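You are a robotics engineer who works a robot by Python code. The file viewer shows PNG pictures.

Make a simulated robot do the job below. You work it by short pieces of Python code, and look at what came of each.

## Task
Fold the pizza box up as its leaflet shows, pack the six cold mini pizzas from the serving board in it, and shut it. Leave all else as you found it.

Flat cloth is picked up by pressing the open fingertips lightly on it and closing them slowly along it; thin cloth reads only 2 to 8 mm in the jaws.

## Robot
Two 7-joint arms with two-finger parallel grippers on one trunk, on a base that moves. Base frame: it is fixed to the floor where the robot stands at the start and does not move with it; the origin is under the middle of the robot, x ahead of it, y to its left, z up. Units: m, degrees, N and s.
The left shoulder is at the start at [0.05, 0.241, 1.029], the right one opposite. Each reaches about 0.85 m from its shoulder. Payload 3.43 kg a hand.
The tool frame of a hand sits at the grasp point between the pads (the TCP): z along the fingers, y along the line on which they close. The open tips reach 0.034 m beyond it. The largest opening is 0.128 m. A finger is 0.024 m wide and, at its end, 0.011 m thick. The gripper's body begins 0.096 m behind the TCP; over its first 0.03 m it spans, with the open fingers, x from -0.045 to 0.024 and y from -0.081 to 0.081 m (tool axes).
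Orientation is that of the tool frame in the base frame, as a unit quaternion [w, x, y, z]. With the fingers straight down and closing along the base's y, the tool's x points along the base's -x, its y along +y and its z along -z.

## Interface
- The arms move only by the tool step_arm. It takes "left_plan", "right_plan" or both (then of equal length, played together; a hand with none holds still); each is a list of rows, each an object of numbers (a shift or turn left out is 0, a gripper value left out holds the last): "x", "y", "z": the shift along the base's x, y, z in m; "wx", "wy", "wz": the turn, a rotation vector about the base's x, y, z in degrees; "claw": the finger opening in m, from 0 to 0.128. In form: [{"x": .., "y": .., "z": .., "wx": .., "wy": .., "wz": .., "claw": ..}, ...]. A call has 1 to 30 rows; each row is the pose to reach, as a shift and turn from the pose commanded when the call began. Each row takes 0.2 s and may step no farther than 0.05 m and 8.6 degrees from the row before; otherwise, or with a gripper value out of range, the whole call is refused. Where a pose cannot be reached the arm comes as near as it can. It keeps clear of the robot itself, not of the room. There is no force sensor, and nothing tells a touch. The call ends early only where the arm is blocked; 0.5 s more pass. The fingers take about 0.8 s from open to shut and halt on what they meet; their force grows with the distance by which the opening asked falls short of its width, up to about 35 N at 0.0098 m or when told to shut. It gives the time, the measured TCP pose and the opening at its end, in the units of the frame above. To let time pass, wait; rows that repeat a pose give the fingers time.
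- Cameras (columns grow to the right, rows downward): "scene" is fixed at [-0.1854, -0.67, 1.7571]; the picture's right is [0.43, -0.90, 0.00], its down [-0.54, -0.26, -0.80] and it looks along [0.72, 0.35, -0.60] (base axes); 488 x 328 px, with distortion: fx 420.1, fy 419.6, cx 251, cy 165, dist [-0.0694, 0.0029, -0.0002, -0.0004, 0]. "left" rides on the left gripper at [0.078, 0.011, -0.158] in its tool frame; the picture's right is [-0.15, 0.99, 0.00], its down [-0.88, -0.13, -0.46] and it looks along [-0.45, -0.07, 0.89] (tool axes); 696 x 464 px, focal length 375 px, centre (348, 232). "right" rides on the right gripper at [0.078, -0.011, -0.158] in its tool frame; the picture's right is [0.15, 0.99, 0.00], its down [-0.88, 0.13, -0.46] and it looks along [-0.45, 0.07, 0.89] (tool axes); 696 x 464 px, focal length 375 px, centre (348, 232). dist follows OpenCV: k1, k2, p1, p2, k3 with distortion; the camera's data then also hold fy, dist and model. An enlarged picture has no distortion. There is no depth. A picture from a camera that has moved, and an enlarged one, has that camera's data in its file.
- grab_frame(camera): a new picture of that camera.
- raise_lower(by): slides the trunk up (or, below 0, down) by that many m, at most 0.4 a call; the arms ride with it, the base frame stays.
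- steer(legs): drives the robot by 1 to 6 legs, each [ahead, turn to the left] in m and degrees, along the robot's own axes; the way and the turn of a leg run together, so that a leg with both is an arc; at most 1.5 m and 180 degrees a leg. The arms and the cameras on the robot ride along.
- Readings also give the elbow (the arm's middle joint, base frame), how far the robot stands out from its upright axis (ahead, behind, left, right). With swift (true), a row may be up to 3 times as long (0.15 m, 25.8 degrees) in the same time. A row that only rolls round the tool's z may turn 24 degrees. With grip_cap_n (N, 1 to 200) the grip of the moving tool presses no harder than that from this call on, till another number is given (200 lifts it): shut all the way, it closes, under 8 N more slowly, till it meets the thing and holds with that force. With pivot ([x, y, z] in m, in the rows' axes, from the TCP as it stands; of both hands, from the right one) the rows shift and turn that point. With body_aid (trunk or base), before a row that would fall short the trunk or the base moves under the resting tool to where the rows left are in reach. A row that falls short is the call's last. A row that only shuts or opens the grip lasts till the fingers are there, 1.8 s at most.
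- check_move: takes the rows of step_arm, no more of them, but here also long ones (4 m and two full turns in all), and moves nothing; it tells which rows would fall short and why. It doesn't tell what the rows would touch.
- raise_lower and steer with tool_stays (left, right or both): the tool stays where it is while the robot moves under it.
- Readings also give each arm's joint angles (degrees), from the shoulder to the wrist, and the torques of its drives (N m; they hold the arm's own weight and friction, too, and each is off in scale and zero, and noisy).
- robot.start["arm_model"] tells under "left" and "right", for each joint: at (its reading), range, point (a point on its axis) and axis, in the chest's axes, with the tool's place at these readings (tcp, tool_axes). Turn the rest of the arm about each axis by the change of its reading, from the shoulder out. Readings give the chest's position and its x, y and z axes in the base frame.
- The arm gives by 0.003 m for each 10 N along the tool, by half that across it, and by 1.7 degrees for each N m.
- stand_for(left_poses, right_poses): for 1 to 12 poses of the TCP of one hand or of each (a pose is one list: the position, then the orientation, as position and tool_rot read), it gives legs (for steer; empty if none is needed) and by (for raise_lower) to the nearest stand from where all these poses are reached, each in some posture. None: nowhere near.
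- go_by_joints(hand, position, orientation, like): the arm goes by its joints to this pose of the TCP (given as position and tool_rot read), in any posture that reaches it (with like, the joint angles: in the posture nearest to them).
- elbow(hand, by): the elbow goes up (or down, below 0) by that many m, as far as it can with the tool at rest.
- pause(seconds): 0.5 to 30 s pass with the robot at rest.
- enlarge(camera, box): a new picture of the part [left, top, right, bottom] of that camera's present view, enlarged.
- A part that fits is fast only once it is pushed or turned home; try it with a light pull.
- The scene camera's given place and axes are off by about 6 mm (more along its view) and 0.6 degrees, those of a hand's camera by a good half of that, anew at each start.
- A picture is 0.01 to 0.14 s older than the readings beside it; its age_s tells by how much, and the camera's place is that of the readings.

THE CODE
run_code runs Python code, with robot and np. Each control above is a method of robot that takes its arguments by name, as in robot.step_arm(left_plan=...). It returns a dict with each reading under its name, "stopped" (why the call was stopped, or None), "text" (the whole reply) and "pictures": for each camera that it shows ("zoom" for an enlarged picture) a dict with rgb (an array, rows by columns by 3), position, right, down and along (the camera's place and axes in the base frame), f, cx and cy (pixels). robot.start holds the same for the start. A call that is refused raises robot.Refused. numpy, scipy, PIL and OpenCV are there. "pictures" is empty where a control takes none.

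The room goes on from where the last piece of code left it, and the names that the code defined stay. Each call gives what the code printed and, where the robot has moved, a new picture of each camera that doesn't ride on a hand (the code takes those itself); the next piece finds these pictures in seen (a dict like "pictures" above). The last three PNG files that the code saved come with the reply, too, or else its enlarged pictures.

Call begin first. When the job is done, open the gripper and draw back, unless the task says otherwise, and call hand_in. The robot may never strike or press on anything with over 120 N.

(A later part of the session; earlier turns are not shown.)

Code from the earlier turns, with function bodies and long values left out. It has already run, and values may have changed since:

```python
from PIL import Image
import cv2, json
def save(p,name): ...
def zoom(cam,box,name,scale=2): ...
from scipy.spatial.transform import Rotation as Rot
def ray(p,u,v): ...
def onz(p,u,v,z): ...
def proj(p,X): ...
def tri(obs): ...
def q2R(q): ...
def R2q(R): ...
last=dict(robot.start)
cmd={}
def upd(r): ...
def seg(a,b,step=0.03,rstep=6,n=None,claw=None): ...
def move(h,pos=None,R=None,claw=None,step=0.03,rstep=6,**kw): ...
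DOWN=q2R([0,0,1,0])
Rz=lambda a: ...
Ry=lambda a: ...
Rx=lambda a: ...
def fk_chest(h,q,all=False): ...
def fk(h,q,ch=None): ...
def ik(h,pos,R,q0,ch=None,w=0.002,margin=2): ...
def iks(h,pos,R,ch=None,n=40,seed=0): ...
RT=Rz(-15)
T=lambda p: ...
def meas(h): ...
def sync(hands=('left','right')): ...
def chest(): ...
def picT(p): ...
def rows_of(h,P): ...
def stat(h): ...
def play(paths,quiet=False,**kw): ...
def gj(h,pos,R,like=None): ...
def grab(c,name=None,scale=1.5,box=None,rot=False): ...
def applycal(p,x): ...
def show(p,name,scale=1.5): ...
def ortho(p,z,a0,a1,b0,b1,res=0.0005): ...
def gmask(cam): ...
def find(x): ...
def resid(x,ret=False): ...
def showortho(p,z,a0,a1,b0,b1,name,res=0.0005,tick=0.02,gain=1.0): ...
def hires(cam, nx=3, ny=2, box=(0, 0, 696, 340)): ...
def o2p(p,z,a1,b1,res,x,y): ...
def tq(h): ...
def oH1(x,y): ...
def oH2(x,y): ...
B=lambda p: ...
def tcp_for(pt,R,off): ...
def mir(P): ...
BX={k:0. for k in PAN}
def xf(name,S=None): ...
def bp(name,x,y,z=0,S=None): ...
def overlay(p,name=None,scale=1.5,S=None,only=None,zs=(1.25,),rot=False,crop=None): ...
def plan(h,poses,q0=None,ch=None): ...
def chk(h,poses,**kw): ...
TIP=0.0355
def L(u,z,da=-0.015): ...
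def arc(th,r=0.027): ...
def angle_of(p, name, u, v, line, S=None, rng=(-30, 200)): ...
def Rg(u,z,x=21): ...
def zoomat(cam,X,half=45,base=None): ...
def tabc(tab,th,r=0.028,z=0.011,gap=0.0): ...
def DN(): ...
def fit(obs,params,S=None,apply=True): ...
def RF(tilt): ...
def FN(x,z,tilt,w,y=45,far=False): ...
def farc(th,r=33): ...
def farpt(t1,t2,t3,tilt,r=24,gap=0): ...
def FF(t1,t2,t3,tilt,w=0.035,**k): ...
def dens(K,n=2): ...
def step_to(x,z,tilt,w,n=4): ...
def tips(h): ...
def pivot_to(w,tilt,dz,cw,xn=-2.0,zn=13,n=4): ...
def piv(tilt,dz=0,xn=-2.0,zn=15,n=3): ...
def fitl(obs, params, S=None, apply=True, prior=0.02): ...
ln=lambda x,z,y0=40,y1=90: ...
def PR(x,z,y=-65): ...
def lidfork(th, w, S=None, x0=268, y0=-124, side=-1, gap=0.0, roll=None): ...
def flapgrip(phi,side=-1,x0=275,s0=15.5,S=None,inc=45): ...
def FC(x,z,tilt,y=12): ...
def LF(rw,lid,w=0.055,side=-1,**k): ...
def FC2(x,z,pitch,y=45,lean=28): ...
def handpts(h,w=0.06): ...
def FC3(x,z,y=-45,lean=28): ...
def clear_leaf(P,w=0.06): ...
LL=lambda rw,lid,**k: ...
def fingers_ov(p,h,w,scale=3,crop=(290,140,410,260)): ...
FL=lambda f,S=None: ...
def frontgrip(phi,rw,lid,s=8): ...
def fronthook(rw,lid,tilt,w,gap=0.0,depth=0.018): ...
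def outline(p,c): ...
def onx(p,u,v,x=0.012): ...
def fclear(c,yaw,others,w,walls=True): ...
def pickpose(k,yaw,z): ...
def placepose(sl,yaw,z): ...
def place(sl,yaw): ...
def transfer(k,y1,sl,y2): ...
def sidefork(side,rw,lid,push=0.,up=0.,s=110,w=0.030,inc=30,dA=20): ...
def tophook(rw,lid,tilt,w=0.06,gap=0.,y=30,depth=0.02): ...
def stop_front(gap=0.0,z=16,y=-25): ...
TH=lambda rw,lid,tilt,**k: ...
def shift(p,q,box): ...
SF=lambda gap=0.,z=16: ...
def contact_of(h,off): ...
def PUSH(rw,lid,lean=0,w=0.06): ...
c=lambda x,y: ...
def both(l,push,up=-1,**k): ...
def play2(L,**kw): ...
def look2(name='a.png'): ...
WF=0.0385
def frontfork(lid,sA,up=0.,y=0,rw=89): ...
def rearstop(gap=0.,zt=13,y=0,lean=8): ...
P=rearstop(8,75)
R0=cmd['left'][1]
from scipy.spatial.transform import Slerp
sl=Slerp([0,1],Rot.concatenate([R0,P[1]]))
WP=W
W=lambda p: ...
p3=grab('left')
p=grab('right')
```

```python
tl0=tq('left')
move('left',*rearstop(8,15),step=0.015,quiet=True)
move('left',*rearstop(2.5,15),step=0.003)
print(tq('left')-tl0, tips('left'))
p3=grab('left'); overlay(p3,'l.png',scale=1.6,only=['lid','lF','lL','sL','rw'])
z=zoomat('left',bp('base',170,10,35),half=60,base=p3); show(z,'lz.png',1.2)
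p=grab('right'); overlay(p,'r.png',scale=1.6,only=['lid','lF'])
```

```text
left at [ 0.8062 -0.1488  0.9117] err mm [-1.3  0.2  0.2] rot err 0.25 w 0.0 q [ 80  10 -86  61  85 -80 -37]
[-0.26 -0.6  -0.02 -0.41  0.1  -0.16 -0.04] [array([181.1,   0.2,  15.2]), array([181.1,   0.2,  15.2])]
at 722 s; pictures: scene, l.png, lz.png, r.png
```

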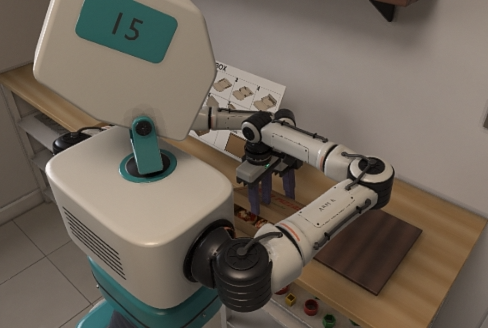

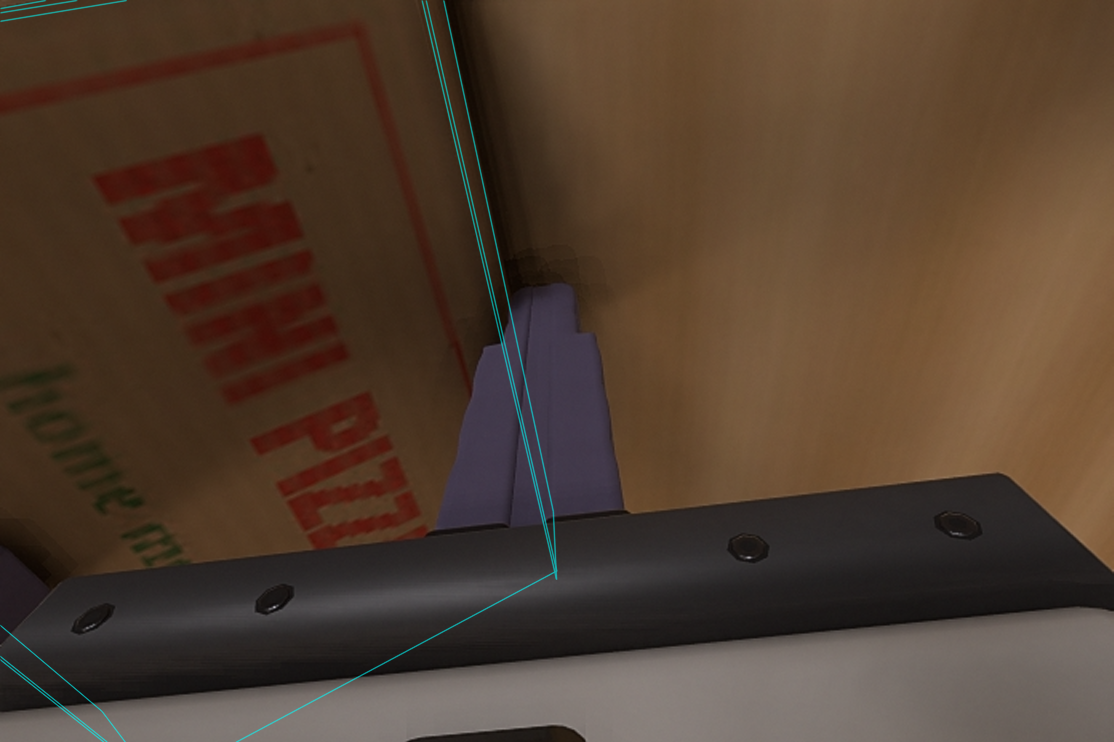

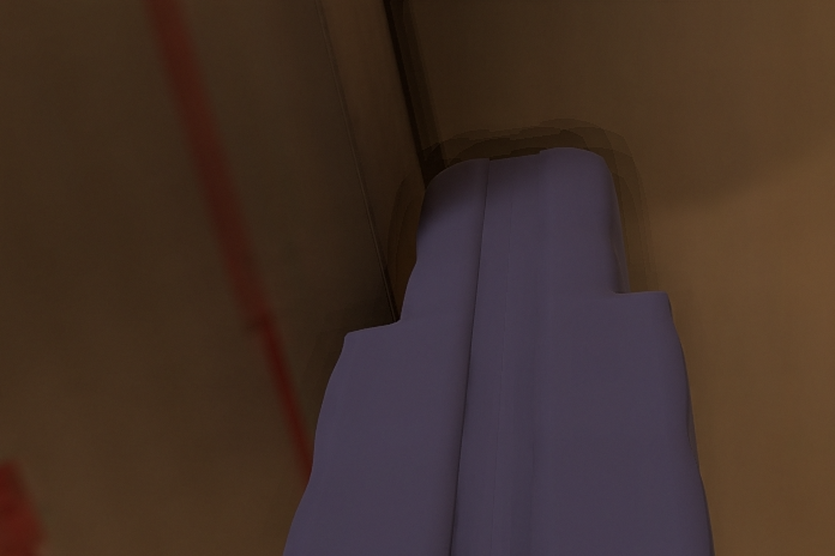

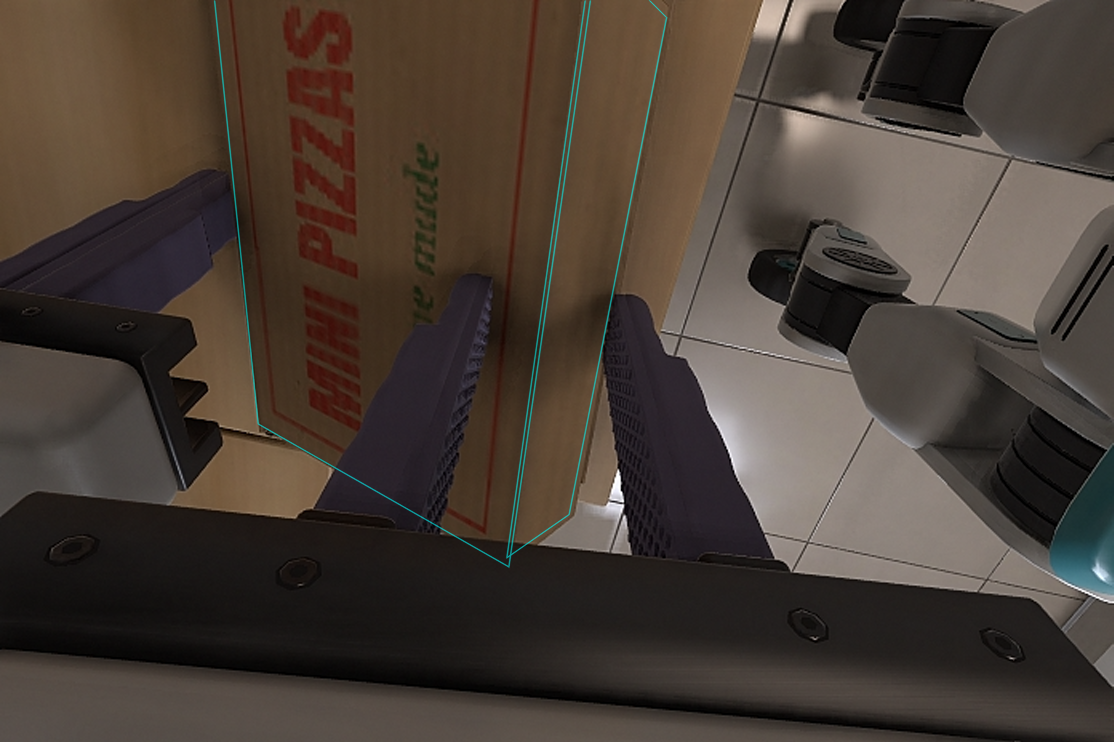

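```python
move('left',*rearstop(1.0,15),step=0.003)
play({'right':[frontfork(l,16,-1) for l in np.arange(66,73.1,1.0)]})
BX['lid']=73
t0=tq('right'); tl0=tq('left')
p=grab('right'); overlay(p,'r0.png',scale=1.6,only=['lid','lF','f1','f2','f3'])
play({'right':[frontfork(73,s,-1) for s in np.arange(14,3.9,-2.0)]})
print(tq('right')-t0, tq('left')-tl0, tips('right'), tips('left'))
p=grab('right'); overlay(p,'r.png',scale=1.6,only=['lid','lF','f1','f2','f3'])
p2=grab('scene'); z=zoomat('scene',bp('base',20,0,50),half=35,base=p2); show(z,'s.png',1.3)
```

```text
left at [ 0.8041 -0.1491  0.9113] err mm [-1.9  0.  -0.2] rot err 0.35 w 0.0 q [ 80  10 -86  62  85 -80 -36]
right at [ 0.6365 -0.1642  0.9744] err mm [ 1.7 -0.8  0.5] rot err 0.28 w 0.0387 q [ 94  14 -96 111  79 -85   6]
right at [ 0.6454 -0.1629  0.9724] err mm [-0.9 -0.1  2.2] rot err 0.23 w 0.0389 q [ 93  14 -96 109  79 -85   4]
[ 0.44  0.87  0.15 -0.74 -1.07  0.19 -0.01] [-0.2  -0.76  0.    0.03  0.26 -0.35 -0.01] [array([46. ,  0. , 80.3]), array([ 8. , -0.1, 72.3])] [array([179.6,   0.1,  14.9]), array([179.6,   0.1,  14.9])]
at 726 s; pictures: scene, r0.png, r.png, s.png
```

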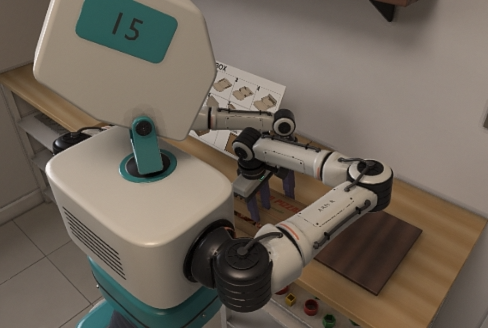

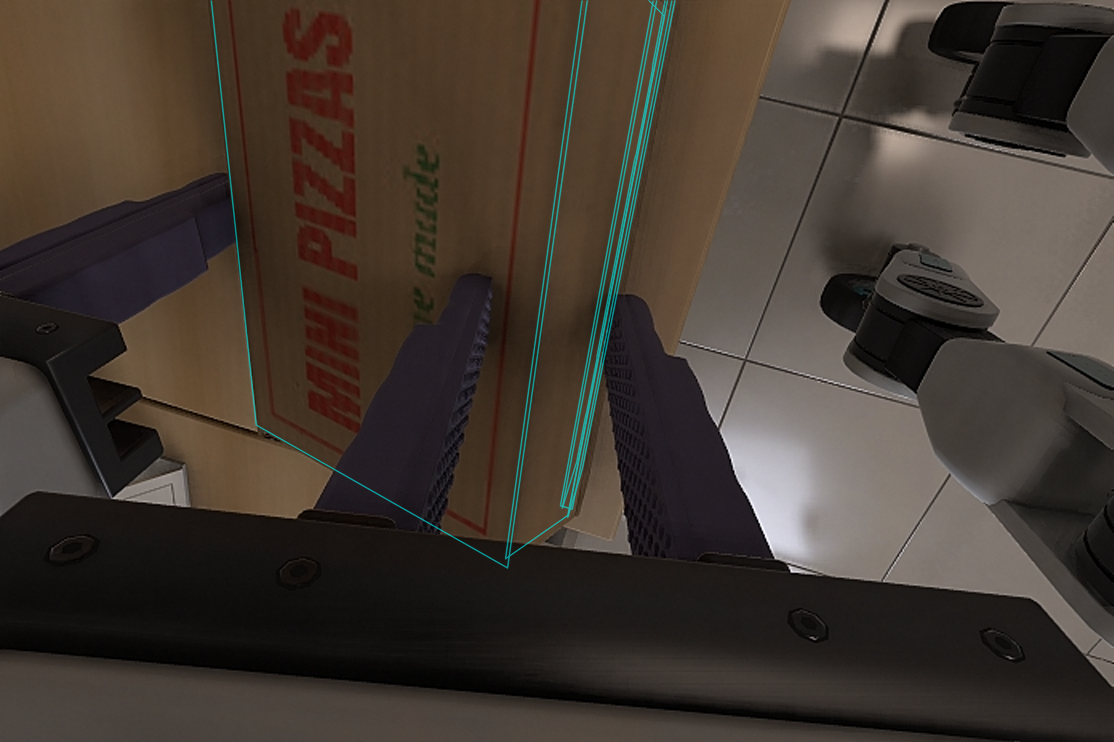

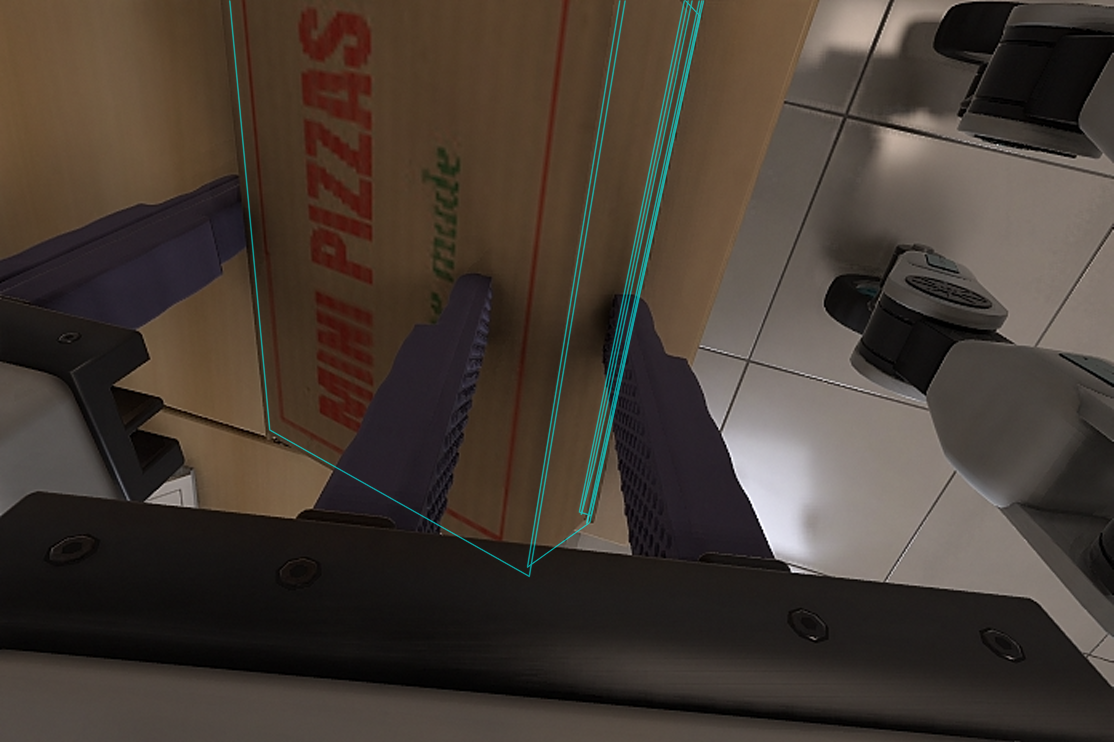

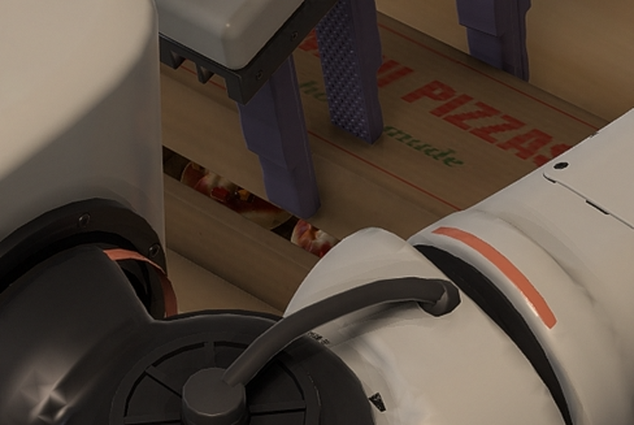

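```python
def enh(p,name,scale=1.0,crop=None):
    im=p['rgb'].astype(np.float32)
    if crop: im=im[crop[1]:crop[3],crop[0]:crop[2]]
    lo,hi=np.percentile(im.mean(2),[1,97]); im=np.clip((im-lo*0.7)/(hi*1.35-lo*0.7),0,1)**0.8*255
    Image.fromarray(cv2.resize(im.astype(np.uint8),None,fx=scale,fy=scale,interpolation=cv2.INTER_CUBIC)).save(name)
play({'right':[frontfork(73,s,-1) for s in (2,0,-2)]})
print(tq('right')-t0, tq('left')-tl0, tips('right'), tips('left'))
p=grab('right'); overlay(p,'r.png',scale=1.6,only=['lid'])
z=grab('right',box=[300,0,480,120]); enh(z,'rz.png',1.3)
p2=grab('scene'); z2=zoomat('scene',bp('base',20,0,50),half=28,base=p2); enh(z2,'s.png',1.5)
```

```text
right at [ 0.6505 -0.1635  0.9697] err mm [-1.4 -1.   1.3] rot err 0.21 w 0.0395 q [ 93  14 -96 108  79 -84   3]
[ 0.28  0.82 -0.21 -2.34 -1.93  0.04 -0.02] [-0.4  -1.26 -0.02  1.13  0.77 -0.52 -0.01] [array([51.4, -0.9, 77.7]), array([12.7, -1. , 69.6])] [array([182.2,   1.2,  16.1]), array([182.2,   1.2,  16.1])]
at 727 s; pictures: scene, r.png, rz.png, s.png
```

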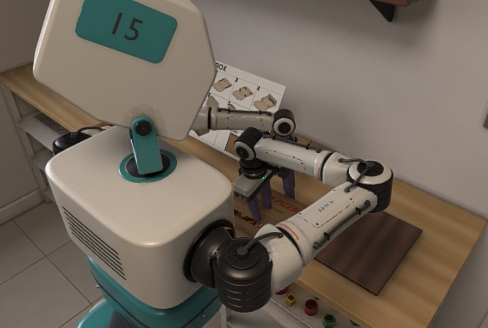

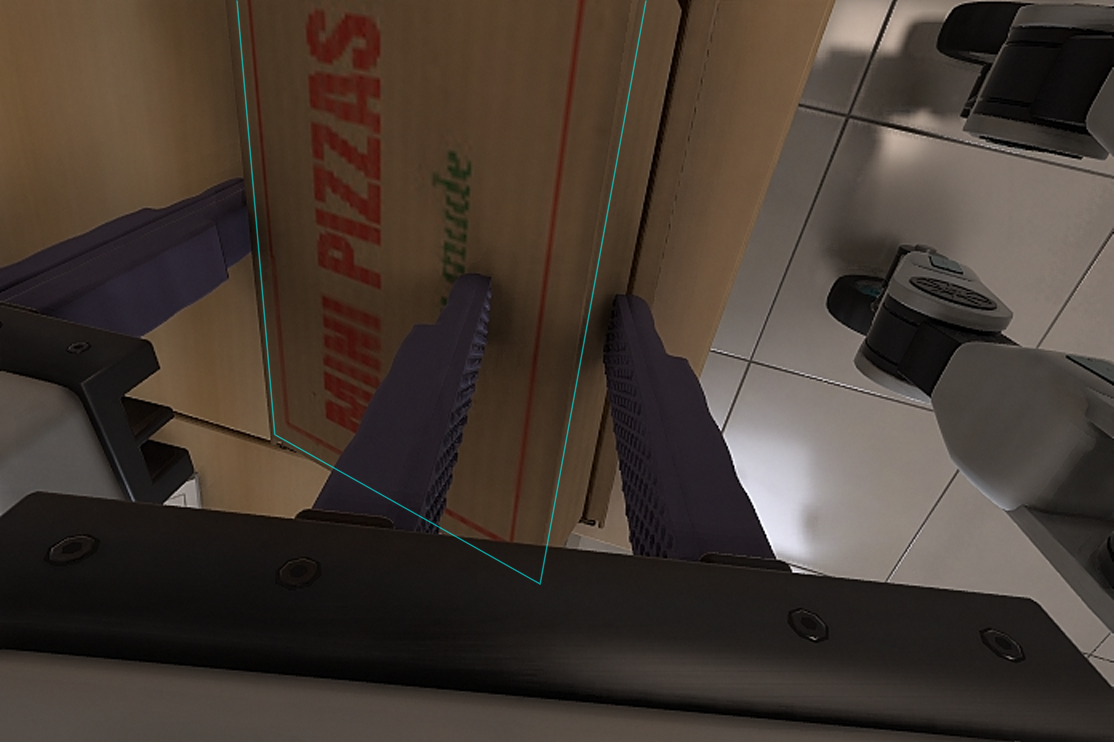

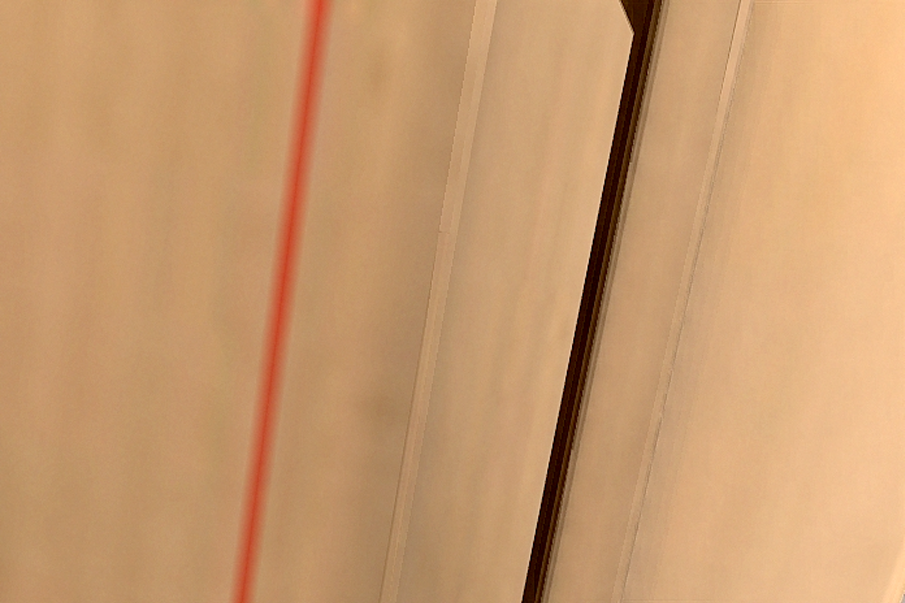

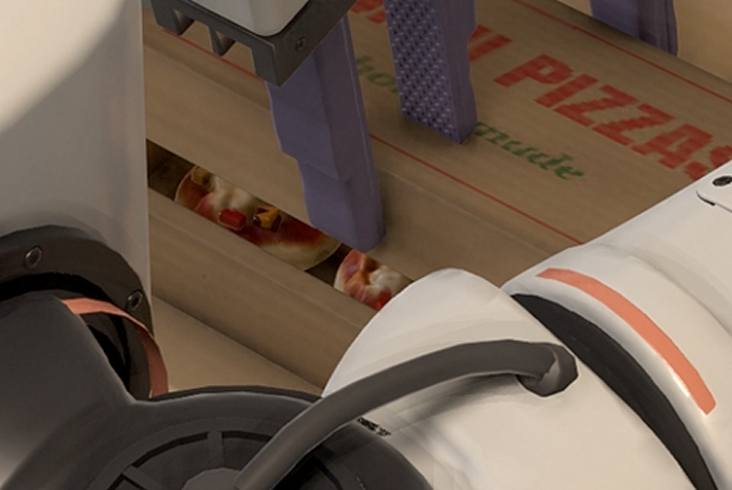

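```python
play({'right':[frontfork(73,s,-1) for s in (-4,-6)]})
print(tq('right')-t0, tq('left')-tl0, tips('right'), tips('left'))
z=grab('right',box=[300,0,480,120]); enh(z,'rz0.png',1.0)
play({'right':[frontfork(l,-6,-1) for l in (74,75,76,76.5)]})
print(tq('right')-t0, tq('left')-tl0, tips('right'), tips('left'))
p=grab('right'); enh(p,'r.png',2.2,crop=[250,0,520,380])
p2=grab('scene'); z2=zoomat('scene',bp('base',20,0,50),half=28,base=p2); enh(z2,'s.png',1.5)
```

```text
right at [ 0.6539 -0.1625  0.9688] err mm [-1.8 -0.2  1.7] rot err 0.27 w 0.0397 q [ 93  14 -96 107  79 -84   2]
[ 0.39  0.73  0.08 -2.5  -2.16  0.23  0.01] [-0.76 -1.    0.16  1.43  1.02 -0.7   0.04] [array([54.9, -0.1, 76.7]), array([16.1, -0.1, 68.7])] [array([182.7,   1.3,  16.1]), array([182.7,   1.3,  16.1])]
right at [ 0.6499 -0.1633  0.9599] err mm [-2.  -0.8  1.3] rot err 0.47 w 0.0397 q [ 92  14 -98 110  74 -84   6]
[ 0.41  0.71 -0.04 -1.36 -2.02 -0.02  0.12] [-1.04 -0.78  0.2   0.91  0.78 -0.61 -0.01] [array([52.6, -0.8, 69.4]), array([14.2, -0.7, 59.1])] [array([182.2,   1.2,  16.1]), array([182.2,   1.2,  16.1])]
at 729 s; pictures: scene, rz0.png, r.png, s.png
```

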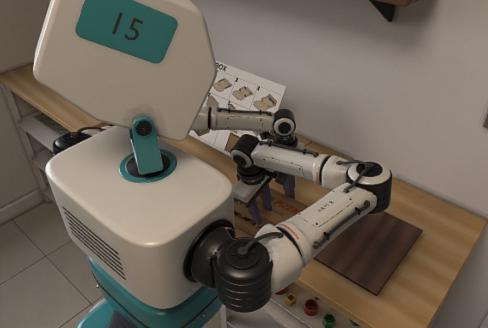

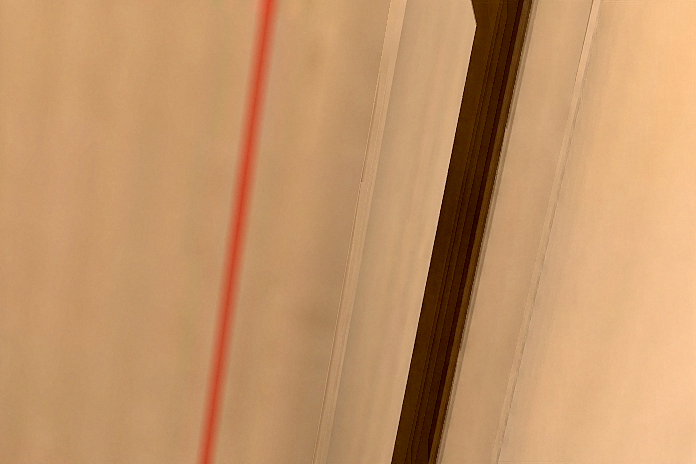

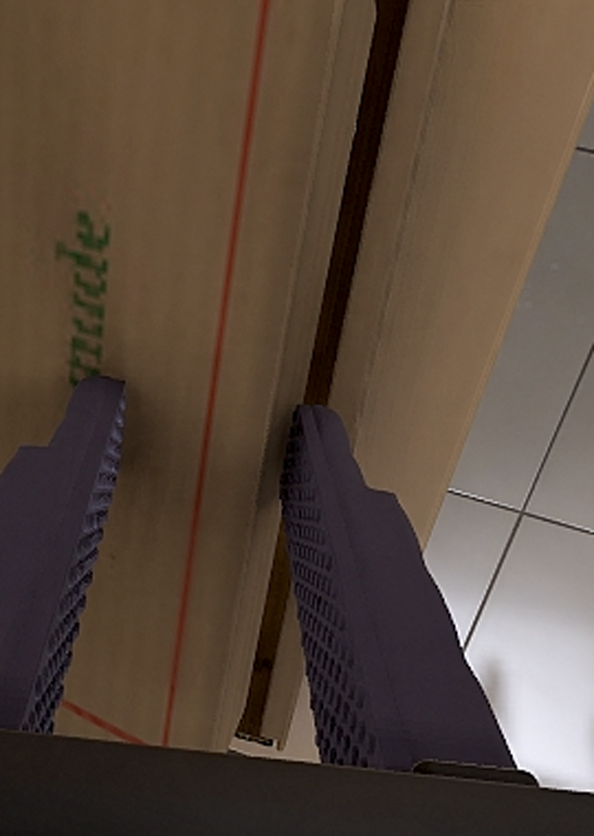

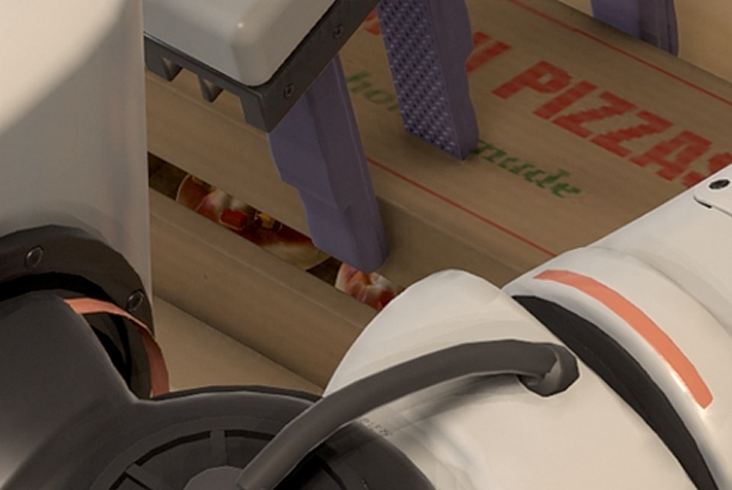

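```python
play({'right':[frontfork(l,s,-1) for l,s in ((77.5,-6),(78.5,-6),(79.5,-6),(80.5,-6),(81.3,-6))]})
print(tq('right')-t0, tq('left')-tl0, tips('right'), tips('left'))
BX['lid']=81.3
p=grab('right'); enh(p,'r.png',2.2,crop=[250,0,520,380])
p2=grab('scene'); z2=zoomat('scene',bp('base',20,0,50),half=28,base=p2); enh(z2,'s.png',1.5)
p3=grab('left'); overlay(p3,'l.png',scale=1.3,only=['lid','rw'])
```

```text
right at [ 0.6467 -0.164   0.9485] err mm [-0.8 -1.3  2. ] rot err 0.39 w 0.0395 q [  92   13 -101  114   67  -83   12]
[ 0.24  1.1   0.   -1.22 -2.07 -0.24  0.05] [-0.9  -1.46 -0.36  0.48  0.72 -0.72  0.03] [array([51.6, -1.2, 60.5]), array([14.5, -1.3, 47. ])] [array([182.3,   1. ,  16.1]), array([182.3,   1. ,  16.1])]
at 730 s; pictures: scene, r.png, s.png, l.png
```

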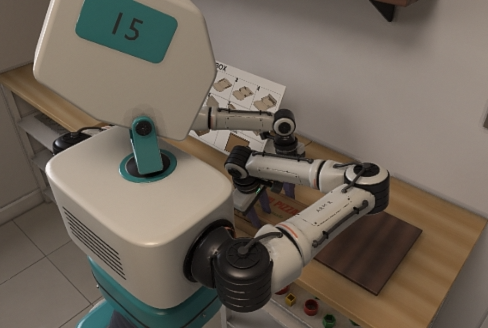

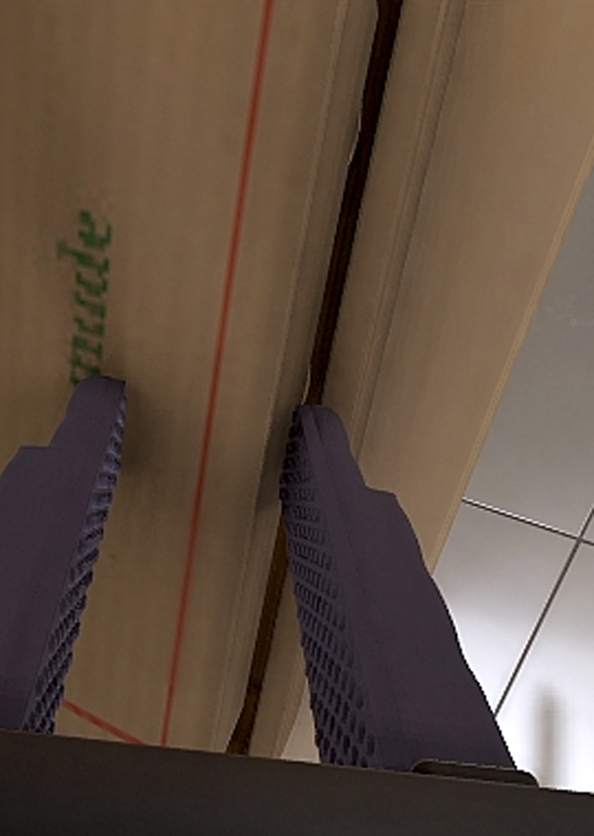

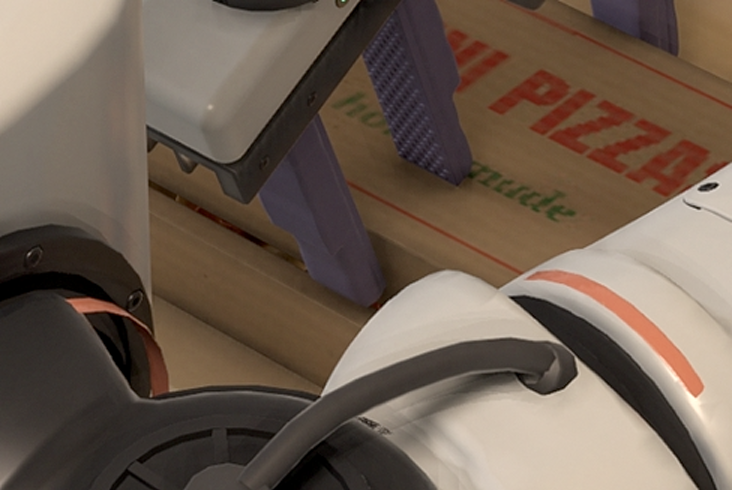

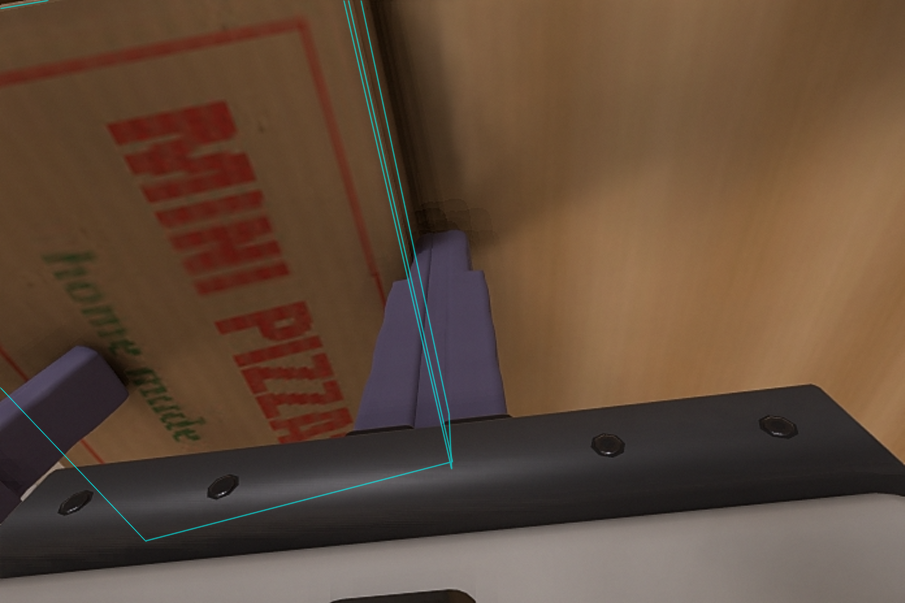

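```python
def fork2(lid,sB,phi,dn=1.,y=0,rw=89,w=None):
    w=WF if w is None else w
    S=dict(BX); S.update(rw=rw,lid=lid); R=Rz(BX['yaw'])*Ry(-(phi-(180-rw-lid)))*Rz(90)*DOWN
    return tcp_for(bp('lid',sB,y,-1.25+dn,S),R,[0,-w/2,TIP]),R
print(fork2(81.3,363.2-6-WF*1000*np.cos(np.radians(30)),30)[0],cmd['right'][0])
Rb,tb=xf('base')
def showA(Pz):
    return [np.round(1000*Rb.T@(Pz[0]+Pz[1].apply([0,yy,TIP])-tb),1)[[0,2]] for yy in (-WF/2,WF/2,WF/2+0.011)]
K=[(82,323.9,30),(82.8,323.2,27),(83.6,322.4,24),(84.4,321.7,21),(85.2,321.2,18)]
for k in K: print(k,showA(fork2(*k)))
```

```text
[ 0.6474 -0.1627  0.9465] [ 0.6474 -0.1627  0.9465]
(82, 323.9, 30) [array([51.9, 57.1]), array([15.9, 43.3]), array([ 5.6, 39.3])]
(82.8, 323.2, 27) [array([52.3, 55.4]), array([15.9, 43. ]), array([ 5.4, 39.4])]
(83.6, 322.4, 24) [array([52.9, 53.6]), array([16. , 42.6]), array([ 5.4, 39.5])]
(84.4, 321.7, 21) [array([53.4, 51.9]), array([16.1, 42.4]), array([ 5.4, 39.6])]
(85.2, 321.2, 18) [array([53.7, 50.3]), array([16.1, 42.1]), array([ 5.3, 39.8])]
at 730 s; pictures: none, as the robot has not moved
```

```python
play({'right':[fork2(*k) for k in dens(np.array([(81.3,323.9,30)]+K),2)]})
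print(tq('right')-t0, tq('left')-tl0, tips('right'), tips('left'))
BX['lid']=85
p=grab('right'); enh(p,'r.png',2.2,crop=[250,0,520,380])
p2=grab('scene'); z2=zoomat('scene',bp('base',20,0,50),half=28,base=p2); enh(z2,'s.png',1.5)
```

```text
right at [ 0.6496 -0.163   0.9438] err mm [-3.4 -0.6  1.5] rot err 0.4 w 0.0398 q [ 91  14 -99 108  76 -81   3]
[ 0.74  1.14  0.07 -2.7  -2.34 -0.11  0.01] [-1.15 -1.46 -0.06  1.24  1.14 -1.01  0.04] [array([50.7, -0.3, 51.8]), array([11.8, -0.3, 43.6])] [array([182.8,   0.5,  15.1]), array([182.8,   0.5,  15.1])]
at 733 s; pictures: scene, r.png, s.png
```

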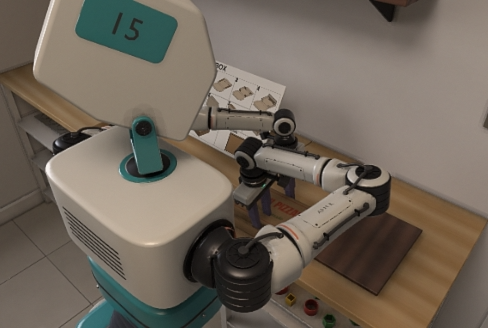

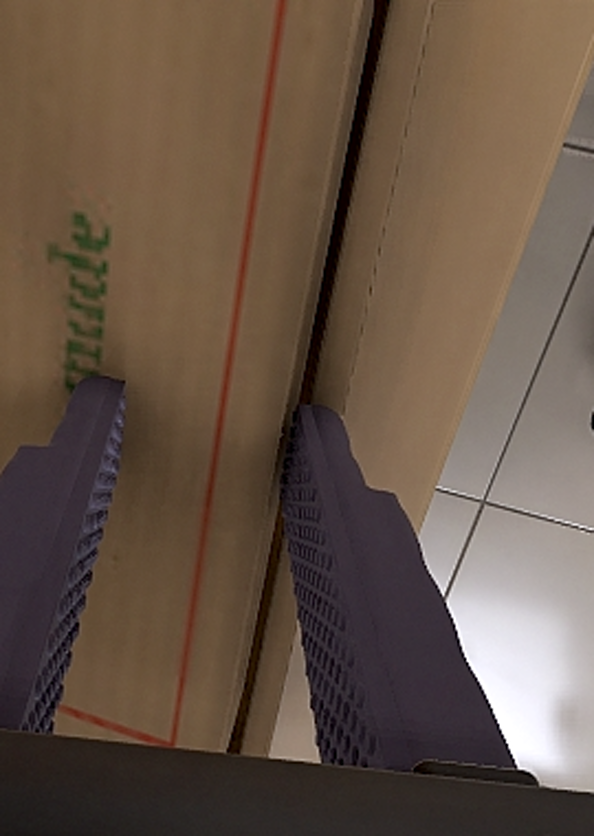

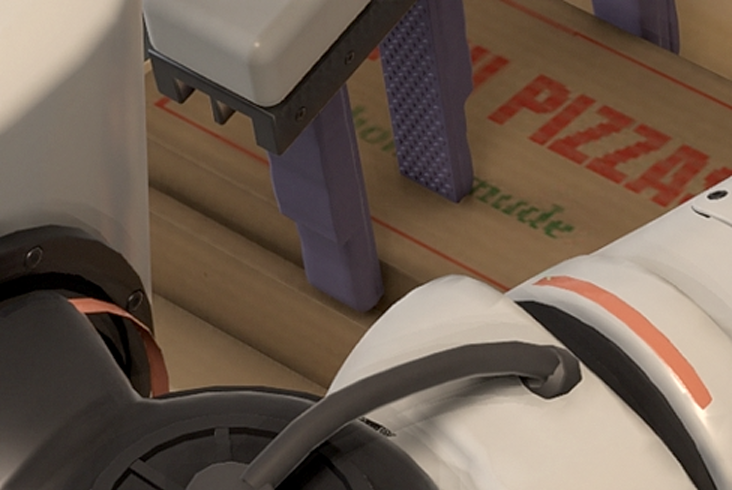

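```python
K2=[(85.2,321.2,18),(85.6,324,15),(86,327,11),(86.5,329,6),(87.2,329,0),(88,329,-5)]
for k in K2: print(k,showA(fork2(*k)))
play({'right':[fork2(*k) for k in dens(np.array(K2),2)]})
print(tq('right')-t0, tq('left')-tl0, tips('right'), tips('left'))
BX['lid']=88
p=grab('right'); enh(p,'r.png',1.6)
p2=grab('scene'); z2=zoomat('scene',bp('base',60,0,40),half=35,base=p2); enh(z2,'s.png',1.5)
p3=grab('left'); enh(p3,'l.png',1.3)
```

```text
(85.2, 321.2, 18) [array([53.7, 50.3]), array([16.1, 42.1]), array([ 5.3, 39.8])]
(85.6, 324, 15) [array([50.8, 49.7]), array([12.9, 43.3]), array([ 2. , 41.5])]
(86, 327, 11) [array([47.8, 49.2]), array([ 9.5, 45.2]), array([-1.5, 44. ])]
(86.5, 329, 6) [array([45.7, 48.3]), array([ 7.2, 47.3]), array([-3.8, 47. ])]
(87.2, 329, 0) [array([45.6, 46.8]), array([ 7.1, 49.3]), array([-3.8, 50.1])]
(88, 329, -5) [array([45.5, 45.1]), array([ 7.3, 50.4]), array([-3.6, 52. ])]
right at [ 0.6571 -0.1636  0.9461] err mm [ 0.1 -1.4  1.8] rot err 0.37 w 0.0387 q [ 87  11 -94  89  95 -88 -16]
[ 0.33  0.   -0.3   1.22  0.15  0.21  0.07] [ 0.24 -0.16 -0.26 -0.59  0.02 -0.09  0.  ] [array([45.8, -1.2, 47. ]), array([ 7.4, -1.3, 52.2])] [array([179.1,  -0.1,  15. ]), array([179.1,  -0.1,  15. ])]
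at 735 s; pictures: scene, r.png, s.png, l.png
```

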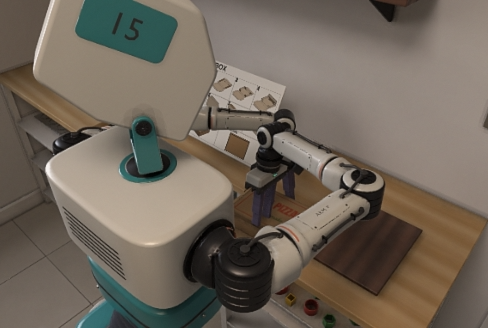

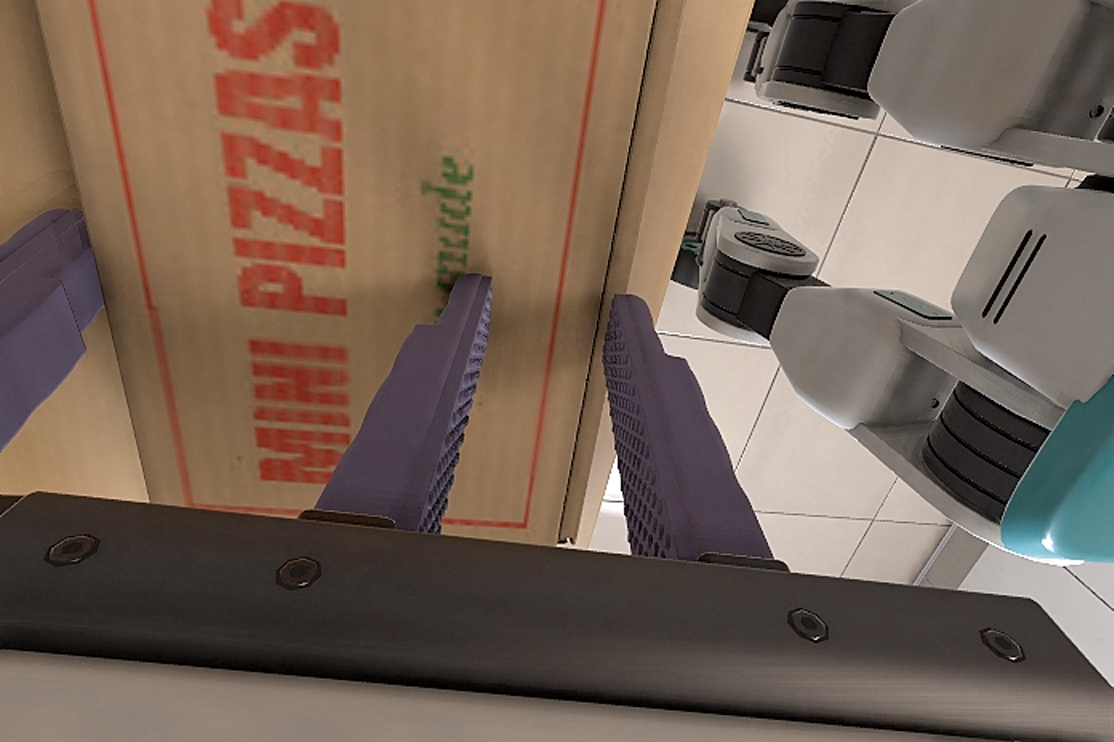

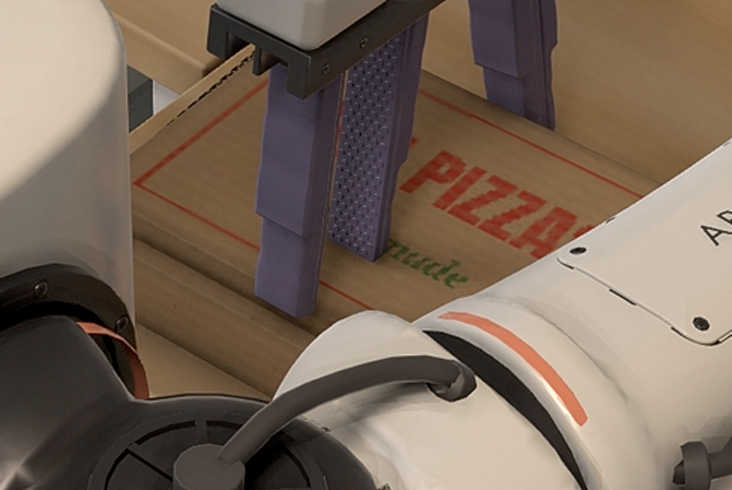

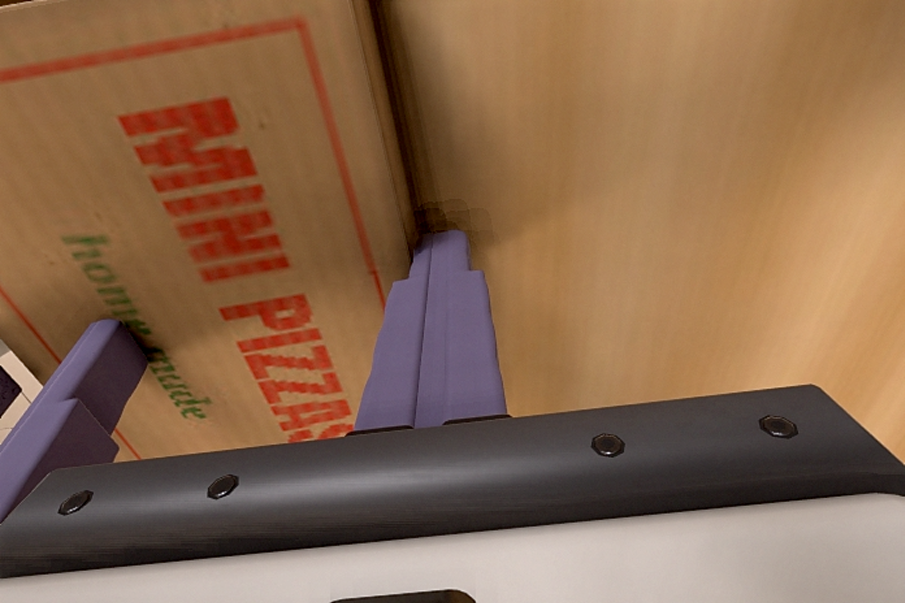

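```python
move('left',*rearstop(14,17),step=0.005,quiet=True)
Pl=rearstop(25,25,y=70); move('left',*Pl,step=0.02,quiet=True)
Pl=rearstop(20,70,y=95); move('left',*Pl,step=0.02)
t0=tq('right')
for l in (89.5,91,92.3):
    move('right',*fork2(l,329,-8),step=0.002,quiet=True)
    print(l,np.round(tq('right')-t0,2),tips('right'))
BX['lid']=91
p=grab('right'); enh(p,'r.png',1.6)
p2=grab('scene'); z2=zoomat('scene',bp('base',60,0,40),half=35,base=p2); enh(z2,'s.png',1.5)
p3=grab('left'); enh(p3,'l.png',1.3)
```

```text
left at [ 0.8186 -0.0525  0.9676] err mm [-1.2  0.7  1.1] rot err 0.29 w 0.0 q [ 83  23 -82  68  88 -86 -43]
89.5 [-0.71  0.18 -0.57 -0.49 -0.35 -0.11  0.04] [array([46.5, -0.6, 42.8]), array([ 8.5, -0.8, 49.2])]
91 [-0.31  0.25 -0.73 -0.22 -0.38  0.01  0.06] [array([46.2, -1.7, 41.9]), array([ 7.9, -1.8, 47. ])]
92.3 [-1.12 -0.15 -0.52 -0.13 -0.17  0.13  0.02] [array([47.7, -1.1, 37. ]), array([ 9.3, -1.2, 41.3])]
at 740 s; pictures: scene, r.png, s.png, l.png
```

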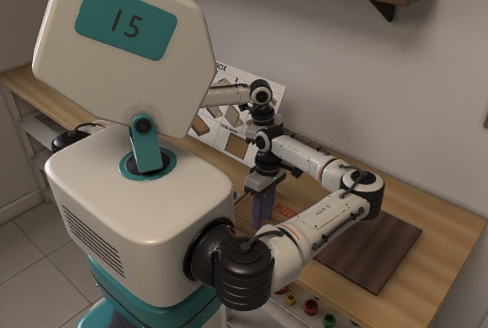

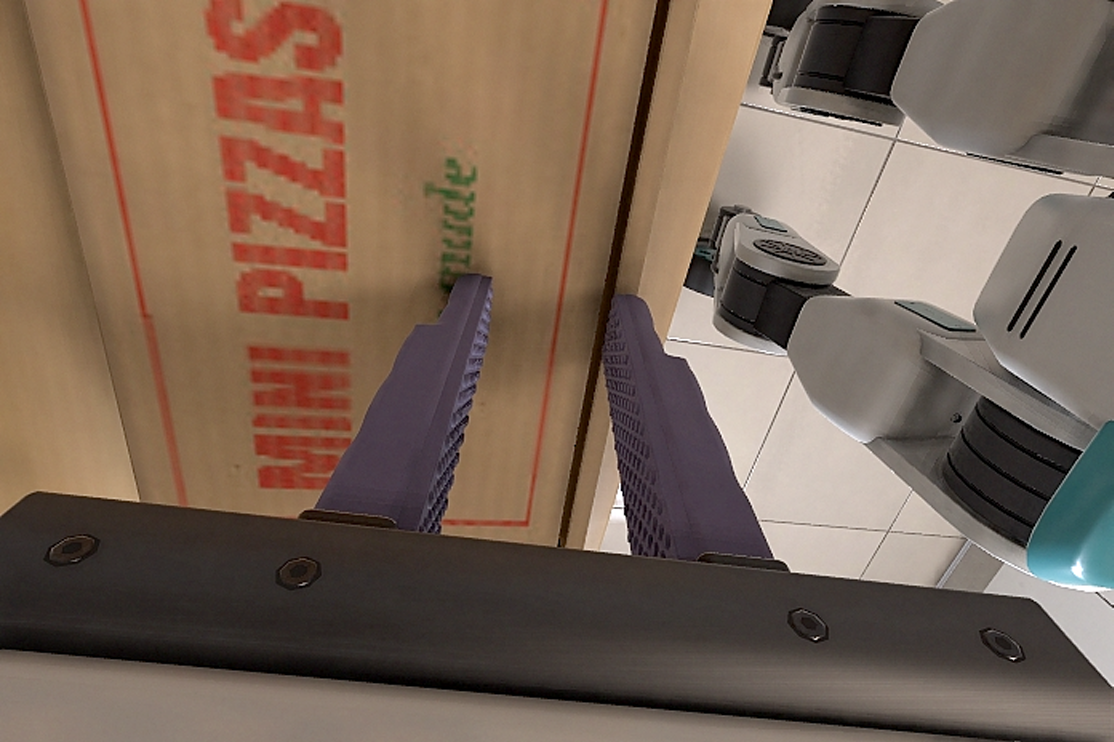

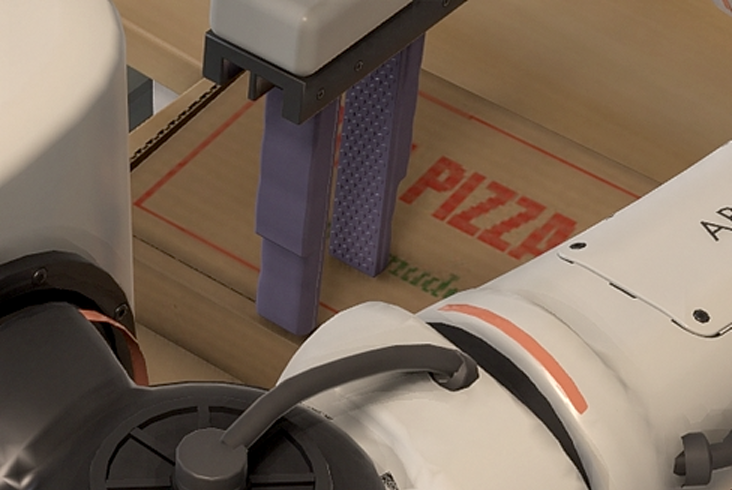

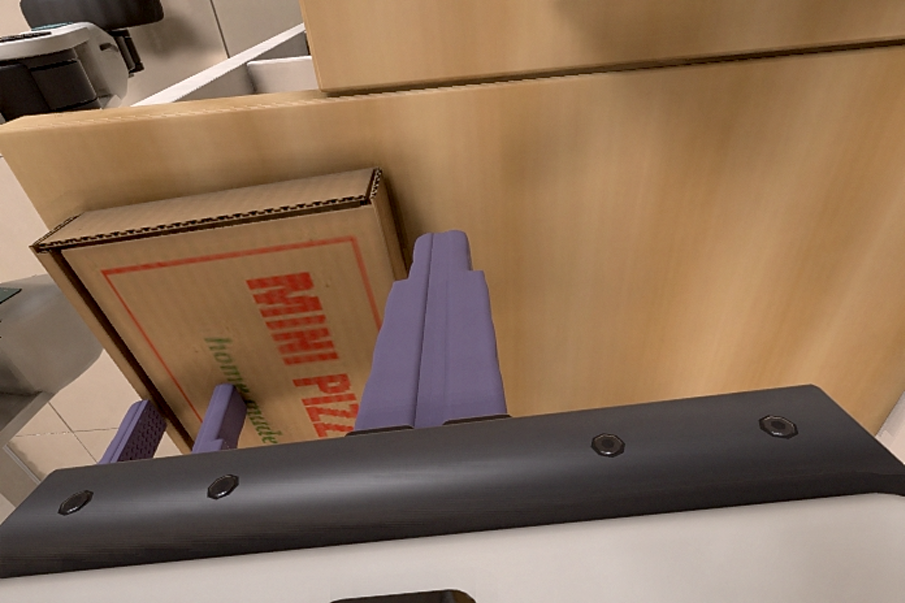

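```python
upd(robot.pause(seconds=4))
za=zoomat('left',bp('base',85,105,38),half=105); enh(za,'l0.png',1.4)
p0=cmd['right'][0].copy()
move('right',p0+[0,0,0.014],step=0.001)
print(tips('right'))
upd(robot.pause(seconds=2))
zb=zoomat('left',bp('base',85,105,38),half=105); enh(zb,'l1.png',1.4)
p2=grab('scene'); z2=zoomat('scene',bp('base',60,0,40),half=35,base=p2); enh(z2,'s.png',1.5)
```

```text
right at [ 0.6574 -0.1616  0.9494] err mm [1.4 0.7 0.7] rot err 0.27 w 0.0389 q [ 87  11 -94  90  94 -87 -14]
[array([47. ,  0.8, 50.5]), array([ 8.4,  0.7, 55. ])]
at 749 s; pictures: scene, l0.png, l1.png, s.png
```

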